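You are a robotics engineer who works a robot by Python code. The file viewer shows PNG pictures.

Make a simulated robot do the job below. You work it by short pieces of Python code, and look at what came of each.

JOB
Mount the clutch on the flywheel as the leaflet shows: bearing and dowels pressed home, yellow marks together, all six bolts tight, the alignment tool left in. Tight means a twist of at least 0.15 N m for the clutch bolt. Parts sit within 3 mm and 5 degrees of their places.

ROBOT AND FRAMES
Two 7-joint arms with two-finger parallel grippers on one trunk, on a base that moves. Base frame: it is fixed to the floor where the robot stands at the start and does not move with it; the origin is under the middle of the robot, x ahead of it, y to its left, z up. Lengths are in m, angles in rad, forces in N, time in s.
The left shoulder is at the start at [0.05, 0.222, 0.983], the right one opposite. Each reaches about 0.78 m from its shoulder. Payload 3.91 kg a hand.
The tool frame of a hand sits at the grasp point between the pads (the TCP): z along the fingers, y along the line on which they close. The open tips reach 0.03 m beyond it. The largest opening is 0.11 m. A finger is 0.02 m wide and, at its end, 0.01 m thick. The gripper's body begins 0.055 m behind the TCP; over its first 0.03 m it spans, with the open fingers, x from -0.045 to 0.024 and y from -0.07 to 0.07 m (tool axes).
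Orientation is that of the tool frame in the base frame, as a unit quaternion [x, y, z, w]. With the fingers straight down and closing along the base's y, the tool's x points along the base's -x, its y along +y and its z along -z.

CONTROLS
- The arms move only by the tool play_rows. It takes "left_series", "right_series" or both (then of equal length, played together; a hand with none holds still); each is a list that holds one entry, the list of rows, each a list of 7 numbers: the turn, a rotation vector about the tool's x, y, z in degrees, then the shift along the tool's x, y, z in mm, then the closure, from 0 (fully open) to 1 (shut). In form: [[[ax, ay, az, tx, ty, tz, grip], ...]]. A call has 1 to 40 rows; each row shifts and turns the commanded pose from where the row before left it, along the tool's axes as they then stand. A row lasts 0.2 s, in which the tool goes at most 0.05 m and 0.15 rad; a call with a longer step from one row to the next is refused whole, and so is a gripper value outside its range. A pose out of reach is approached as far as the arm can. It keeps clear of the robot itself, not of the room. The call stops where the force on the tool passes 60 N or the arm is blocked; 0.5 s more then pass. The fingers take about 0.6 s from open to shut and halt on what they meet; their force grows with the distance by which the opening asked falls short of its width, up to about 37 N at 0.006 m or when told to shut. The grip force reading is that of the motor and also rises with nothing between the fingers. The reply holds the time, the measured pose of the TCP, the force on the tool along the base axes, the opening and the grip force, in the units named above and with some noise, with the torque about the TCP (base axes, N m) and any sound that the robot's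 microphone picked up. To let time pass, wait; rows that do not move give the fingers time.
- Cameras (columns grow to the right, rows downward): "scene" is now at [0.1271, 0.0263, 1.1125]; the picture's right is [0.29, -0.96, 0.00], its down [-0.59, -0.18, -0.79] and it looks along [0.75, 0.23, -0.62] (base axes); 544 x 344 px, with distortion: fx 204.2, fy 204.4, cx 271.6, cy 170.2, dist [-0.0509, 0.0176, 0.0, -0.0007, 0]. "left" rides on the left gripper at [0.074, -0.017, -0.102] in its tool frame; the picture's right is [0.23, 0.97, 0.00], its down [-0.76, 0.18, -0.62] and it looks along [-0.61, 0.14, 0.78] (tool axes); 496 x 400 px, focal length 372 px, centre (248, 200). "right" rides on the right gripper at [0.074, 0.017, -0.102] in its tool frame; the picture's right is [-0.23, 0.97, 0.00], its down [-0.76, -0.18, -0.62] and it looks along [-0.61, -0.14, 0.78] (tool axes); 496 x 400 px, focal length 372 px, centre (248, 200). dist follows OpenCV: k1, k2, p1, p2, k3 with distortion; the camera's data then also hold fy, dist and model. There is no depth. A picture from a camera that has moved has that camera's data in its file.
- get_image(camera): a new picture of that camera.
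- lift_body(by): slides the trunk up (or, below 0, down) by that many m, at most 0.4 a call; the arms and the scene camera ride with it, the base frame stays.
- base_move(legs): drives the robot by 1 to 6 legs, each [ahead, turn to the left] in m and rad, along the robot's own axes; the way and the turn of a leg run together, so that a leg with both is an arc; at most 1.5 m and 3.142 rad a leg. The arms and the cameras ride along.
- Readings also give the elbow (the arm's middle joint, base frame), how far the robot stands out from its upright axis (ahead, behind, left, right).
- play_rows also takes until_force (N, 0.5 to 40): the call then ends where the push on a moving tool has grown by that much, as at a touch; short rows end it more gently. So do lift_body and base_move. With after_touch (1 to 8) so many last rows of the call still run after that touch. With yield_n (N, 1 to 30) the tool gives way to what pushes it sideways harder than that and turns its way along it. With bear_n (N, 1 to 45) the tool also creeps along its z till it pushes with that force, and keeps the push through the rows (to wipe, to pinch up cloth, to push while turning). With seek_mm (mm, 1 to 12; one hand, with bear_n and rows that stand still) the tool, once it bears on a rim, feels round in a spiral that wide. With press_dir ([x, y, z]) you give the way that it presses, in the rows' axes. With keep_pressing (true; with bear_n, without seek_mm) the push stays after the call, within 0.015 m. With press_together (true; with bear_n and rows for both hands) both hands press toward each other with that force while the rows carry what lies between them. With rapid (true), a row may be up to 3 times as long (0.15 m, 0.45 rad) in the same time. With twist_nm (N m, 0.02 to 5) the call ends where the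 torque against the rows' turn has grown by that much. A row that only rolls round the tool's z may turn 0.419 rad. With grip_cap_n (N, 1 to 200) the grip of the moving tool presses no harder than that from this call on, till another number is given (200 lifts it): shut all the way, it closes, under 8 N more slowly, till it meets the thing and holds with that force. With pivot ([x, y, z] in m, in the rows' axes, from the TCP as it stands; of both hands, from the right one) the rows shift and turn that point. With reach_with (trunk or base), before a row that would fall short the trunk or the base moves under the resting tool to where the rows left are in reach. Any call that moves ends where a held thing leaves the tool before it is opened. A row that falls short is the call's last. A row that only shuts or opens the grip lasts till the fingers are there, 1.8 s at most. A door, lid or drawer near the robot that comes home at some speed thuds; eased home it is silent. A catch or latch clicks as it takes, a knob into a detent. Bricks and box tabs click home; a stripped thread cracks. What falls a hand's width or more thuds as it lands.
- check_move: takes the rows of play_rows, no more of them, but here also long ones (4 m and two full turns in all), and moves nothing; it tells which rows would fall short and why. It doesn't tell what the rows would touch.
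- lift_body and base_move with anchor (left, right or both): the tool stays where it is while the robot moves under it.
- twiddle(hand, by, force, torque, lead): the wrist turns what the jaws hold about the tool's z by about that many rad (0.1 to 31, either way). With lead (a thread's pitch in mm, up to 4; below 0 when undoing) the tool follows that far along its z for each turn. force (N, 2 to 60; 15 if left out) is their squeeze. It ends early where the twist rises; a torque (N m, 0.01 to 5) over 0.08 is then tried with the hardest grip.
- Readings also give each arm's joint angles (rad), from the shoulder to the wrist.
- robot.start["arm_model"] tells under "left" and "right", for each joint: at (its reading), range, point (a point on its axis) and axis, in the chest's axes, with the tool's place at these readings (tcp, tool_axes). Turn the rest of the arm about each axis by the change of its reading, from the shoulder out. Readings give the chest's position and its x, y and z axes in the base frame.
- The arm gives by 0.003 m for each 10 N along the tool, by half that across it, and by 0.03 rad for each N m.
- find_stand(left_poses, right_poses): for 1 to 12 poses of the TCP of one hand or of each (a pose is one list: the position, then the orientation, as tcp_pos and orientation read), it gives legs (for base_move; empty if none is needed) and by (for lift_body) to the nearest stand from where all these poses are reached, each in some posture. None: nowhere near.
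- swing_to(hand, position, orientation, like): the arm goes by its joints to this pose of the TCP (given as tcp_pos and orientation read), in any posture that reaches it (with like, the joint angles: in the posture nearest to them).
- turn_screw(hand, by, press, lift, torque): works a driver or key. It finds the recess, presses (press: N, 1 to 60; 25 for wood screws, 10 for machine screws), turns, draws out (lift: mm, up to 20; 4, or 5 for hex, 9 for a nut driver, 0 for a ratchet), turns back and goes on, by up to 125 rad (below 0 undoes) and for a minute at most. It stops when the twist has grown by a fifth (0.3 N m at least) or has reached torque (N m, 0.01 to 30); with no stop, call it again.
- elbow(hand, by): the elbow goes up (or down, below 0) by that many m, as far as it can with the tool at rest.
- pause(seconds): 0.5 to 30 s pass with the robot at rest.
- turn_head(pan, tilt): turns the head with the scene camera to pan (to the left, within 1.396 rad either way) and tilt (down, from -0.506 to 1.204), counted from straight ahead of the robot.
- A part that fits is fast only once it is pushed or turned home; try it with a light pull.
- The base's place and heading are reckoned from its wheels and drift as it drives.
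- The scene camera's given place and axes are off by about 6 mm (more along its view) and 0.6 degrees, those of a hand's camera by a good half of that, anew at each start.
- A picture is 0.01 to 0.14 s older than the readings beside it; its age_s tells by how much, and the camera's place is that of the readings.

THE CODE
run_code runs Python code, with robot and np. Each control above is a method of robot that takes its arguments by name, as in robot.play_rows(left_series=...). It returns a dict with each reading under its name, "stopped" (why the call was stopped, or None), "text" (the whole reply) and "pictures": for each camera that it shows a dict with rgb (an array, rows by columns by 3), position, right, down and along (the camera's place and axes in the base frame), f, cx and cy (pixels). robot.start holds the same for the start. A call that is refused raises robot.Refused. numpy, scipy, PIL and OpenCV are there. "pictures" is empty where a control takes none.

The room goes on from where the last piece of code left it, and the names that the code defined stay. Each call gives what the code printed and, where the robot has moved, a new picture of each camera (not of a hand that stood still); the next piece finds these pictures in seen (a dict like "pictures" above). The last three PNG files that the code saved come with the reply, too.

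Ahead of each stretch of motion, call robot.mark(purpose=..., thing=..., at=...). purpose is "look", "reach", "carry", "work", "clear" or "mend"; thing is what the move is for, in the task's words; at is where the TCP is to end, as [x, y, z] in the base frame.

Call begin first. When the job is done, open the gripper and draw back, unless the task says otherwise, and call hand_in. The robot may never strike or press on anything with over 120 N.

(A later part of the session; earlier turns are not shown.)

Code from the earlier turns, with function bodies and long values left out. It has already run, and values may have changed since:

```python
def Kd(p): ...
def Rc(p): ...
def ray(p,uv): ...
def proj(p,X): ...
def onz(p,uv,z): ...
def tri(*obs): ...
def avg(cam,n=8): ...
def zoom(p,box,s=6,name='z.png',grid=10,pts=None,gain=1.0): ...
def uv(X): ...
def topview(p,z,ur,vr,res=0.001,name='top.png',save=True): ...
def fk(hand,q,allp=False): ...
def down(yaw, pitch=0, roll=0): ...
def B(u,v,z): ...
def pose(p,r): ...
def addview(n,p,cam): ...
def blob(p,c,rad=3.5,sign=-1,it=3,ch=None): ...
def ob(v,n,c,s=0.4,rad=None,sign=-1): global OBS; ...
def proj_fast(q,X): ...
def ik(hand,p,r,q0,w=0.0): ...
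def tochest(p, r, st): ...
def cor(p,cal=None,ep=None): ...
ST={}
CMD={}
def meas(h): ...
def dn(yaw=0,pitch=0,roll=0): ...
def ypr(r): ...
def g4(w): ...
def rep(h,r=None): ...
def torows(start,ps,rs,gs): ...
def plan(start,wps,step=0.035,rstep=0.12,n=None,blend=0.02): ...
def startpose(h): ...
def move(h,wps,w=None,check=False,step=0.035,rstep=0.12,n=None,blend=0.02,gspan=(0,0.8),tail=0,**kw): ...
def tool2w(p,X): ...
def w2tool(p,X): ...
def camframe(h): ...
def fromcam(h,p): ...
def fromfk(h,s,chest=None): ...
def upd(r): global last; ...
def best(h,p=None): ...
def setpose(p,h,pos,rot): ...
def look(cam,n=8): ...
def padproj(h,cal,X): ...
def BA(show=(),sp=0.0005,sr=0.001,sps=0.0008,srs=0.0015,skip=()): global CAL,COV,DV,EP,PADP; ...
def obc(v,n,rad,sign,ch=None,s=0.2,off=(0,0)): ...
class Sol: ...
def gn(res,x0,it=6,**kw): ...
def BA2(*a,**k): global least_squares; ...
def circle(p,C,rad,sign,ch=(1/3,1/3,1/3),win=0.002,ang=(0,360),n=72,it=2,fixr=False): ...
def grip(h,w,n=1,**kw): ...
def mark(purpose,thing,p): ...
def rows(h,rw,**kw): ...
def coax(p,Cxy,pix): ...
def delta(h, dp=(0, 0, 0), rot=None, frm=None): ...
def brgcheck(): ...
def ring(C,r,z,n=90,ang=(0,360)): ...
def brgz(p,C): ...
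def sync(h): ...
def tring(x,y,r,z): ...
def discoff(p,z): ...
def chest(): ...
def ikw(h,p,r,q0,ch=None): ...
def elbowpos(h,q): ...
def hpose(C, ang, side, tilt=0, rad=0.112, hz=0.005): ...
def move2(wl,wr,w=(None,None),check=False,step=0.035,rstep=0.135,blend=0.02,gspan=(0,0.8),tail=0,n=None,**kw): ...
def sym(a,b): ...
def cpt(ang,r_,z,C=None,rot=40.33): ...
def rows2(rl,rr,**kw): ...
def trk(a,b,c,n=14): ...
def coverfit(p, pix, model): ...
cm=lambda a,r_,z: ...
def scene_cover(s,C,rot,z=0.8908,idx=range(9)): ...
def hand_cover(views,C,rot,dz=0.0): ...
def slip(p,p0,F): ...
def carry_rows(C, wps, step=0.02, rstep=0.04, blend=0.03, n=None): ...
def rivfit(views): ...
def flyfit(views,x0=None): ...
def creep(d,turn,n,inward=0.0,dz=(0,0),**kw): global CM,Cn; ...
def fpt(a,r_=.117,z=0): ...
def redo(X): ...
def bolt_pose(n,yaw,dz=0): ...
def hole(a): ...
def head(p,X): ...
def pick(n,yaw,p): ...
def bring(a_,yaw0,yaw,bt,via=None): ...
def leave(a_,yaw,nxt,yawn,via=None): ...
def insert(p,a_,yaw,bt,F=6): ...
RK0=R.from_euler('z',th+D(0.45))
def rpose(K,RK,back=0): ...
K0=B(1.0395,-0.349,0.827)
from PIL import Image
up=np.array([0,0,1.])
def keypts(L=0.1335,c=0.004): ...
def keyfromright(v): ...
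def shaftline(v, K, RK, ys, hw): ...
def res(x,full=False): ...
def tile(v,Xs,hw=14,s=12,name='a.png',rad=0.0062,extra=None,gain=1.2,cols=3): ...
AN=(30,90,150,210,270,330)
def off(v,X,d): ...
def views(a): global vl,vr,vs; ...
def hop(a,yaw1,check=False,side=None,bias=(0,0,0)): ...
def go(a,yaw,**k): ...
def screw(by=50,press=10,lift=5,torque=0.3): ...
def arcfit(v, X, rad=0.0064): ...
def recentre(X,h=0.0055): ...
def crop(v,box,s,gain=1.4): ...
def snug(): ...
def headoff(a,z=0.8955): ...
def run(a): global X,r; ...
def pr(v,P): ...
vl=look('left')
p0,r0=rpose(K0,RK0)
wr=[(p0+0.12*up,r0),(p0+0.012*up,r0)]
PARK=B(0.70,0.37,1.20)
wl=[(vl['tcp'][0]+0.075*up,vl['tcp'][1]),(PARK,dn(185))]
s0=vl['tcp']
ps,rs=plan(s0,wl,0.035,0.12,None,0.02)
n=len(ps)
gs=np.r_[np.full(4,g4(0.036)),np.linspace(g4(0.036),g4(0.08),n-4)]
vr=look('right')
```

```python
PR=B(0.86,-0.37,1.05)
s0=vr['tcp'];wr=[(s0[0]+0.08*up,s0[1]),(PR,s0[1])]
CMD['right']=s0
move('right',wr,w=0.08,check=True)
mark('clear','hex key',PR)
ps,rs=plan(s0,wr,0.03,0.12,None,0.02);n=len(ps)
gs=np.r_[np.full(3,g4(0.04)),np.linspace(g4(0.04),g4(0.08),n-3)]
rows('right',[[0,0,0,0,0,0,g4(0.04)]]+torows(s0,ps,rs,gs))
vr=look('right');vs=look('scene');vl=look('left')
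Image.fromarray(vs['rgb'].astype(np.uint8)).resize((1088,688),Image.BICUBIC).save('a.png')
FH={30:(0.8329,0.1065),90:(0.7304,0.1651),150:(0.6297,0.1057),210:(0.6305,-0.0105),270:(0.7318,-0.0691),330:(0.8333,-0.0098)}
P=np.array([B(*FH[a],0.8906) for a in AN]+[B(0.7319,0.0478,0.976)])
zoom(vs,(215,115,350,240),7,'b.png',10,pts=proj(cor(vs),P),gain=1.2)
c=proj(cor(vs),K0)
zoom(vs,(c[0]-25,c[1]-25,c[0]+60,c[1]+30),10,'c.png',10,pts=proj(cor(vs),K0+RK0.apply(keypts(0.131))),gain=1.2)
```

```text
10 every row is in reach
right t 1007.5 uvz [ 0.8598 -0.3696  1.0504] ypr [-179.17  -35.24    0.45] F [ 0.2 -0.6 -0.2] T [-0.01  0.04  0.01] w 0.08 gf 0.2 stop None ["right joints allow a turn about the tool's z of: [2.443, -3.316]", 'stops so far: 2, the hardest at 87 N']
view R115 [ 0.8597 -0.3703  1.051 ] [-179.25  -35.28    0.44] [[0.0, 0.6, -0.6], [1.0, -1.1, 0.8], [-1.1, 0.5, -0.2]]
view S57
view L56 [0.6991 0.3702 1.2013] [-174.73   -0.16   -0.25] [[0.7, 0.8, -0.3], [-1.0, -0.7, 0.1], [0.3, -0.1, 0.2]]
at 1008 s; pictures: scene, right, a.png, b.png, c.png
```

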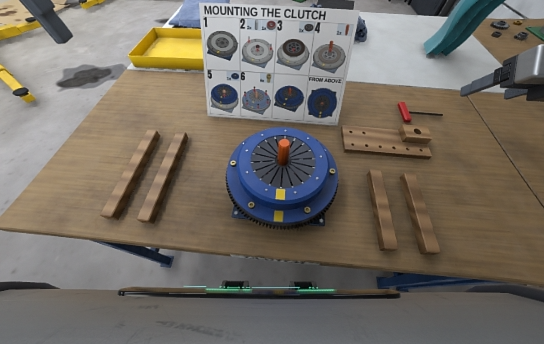

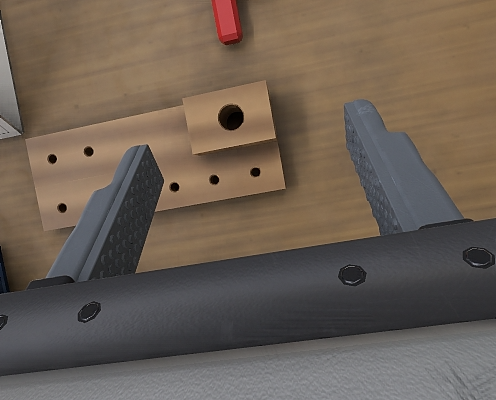

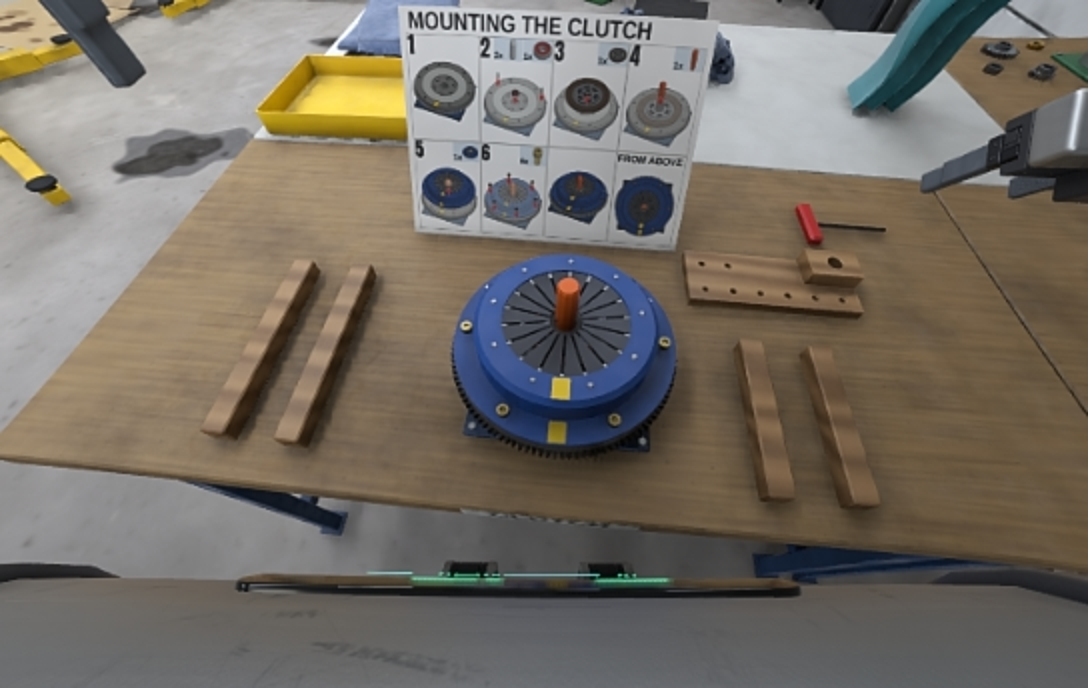

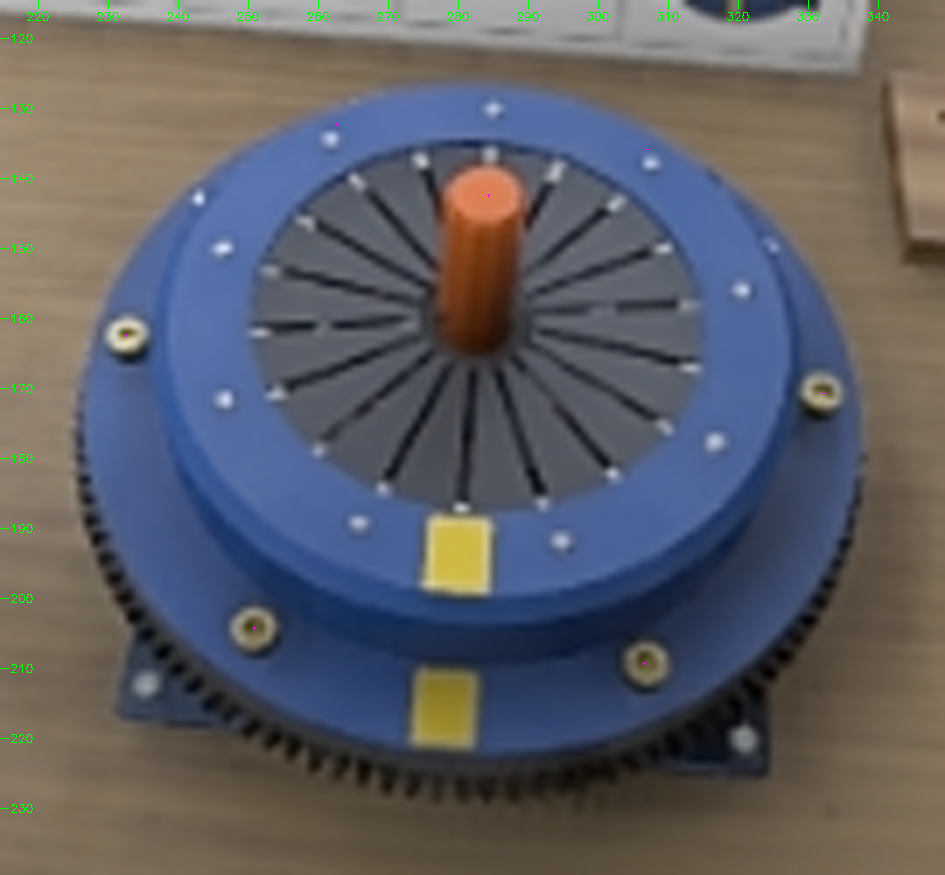

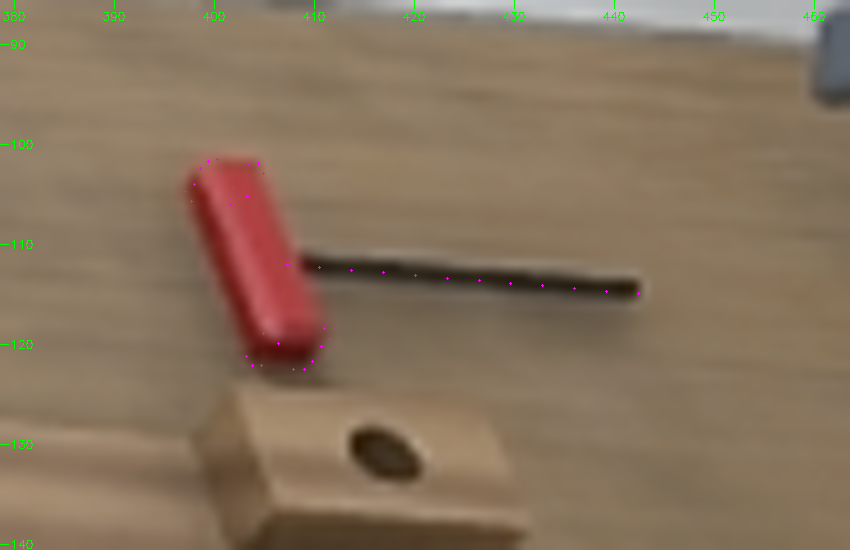

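Request:
hand_in()

```text
Handed in.
```

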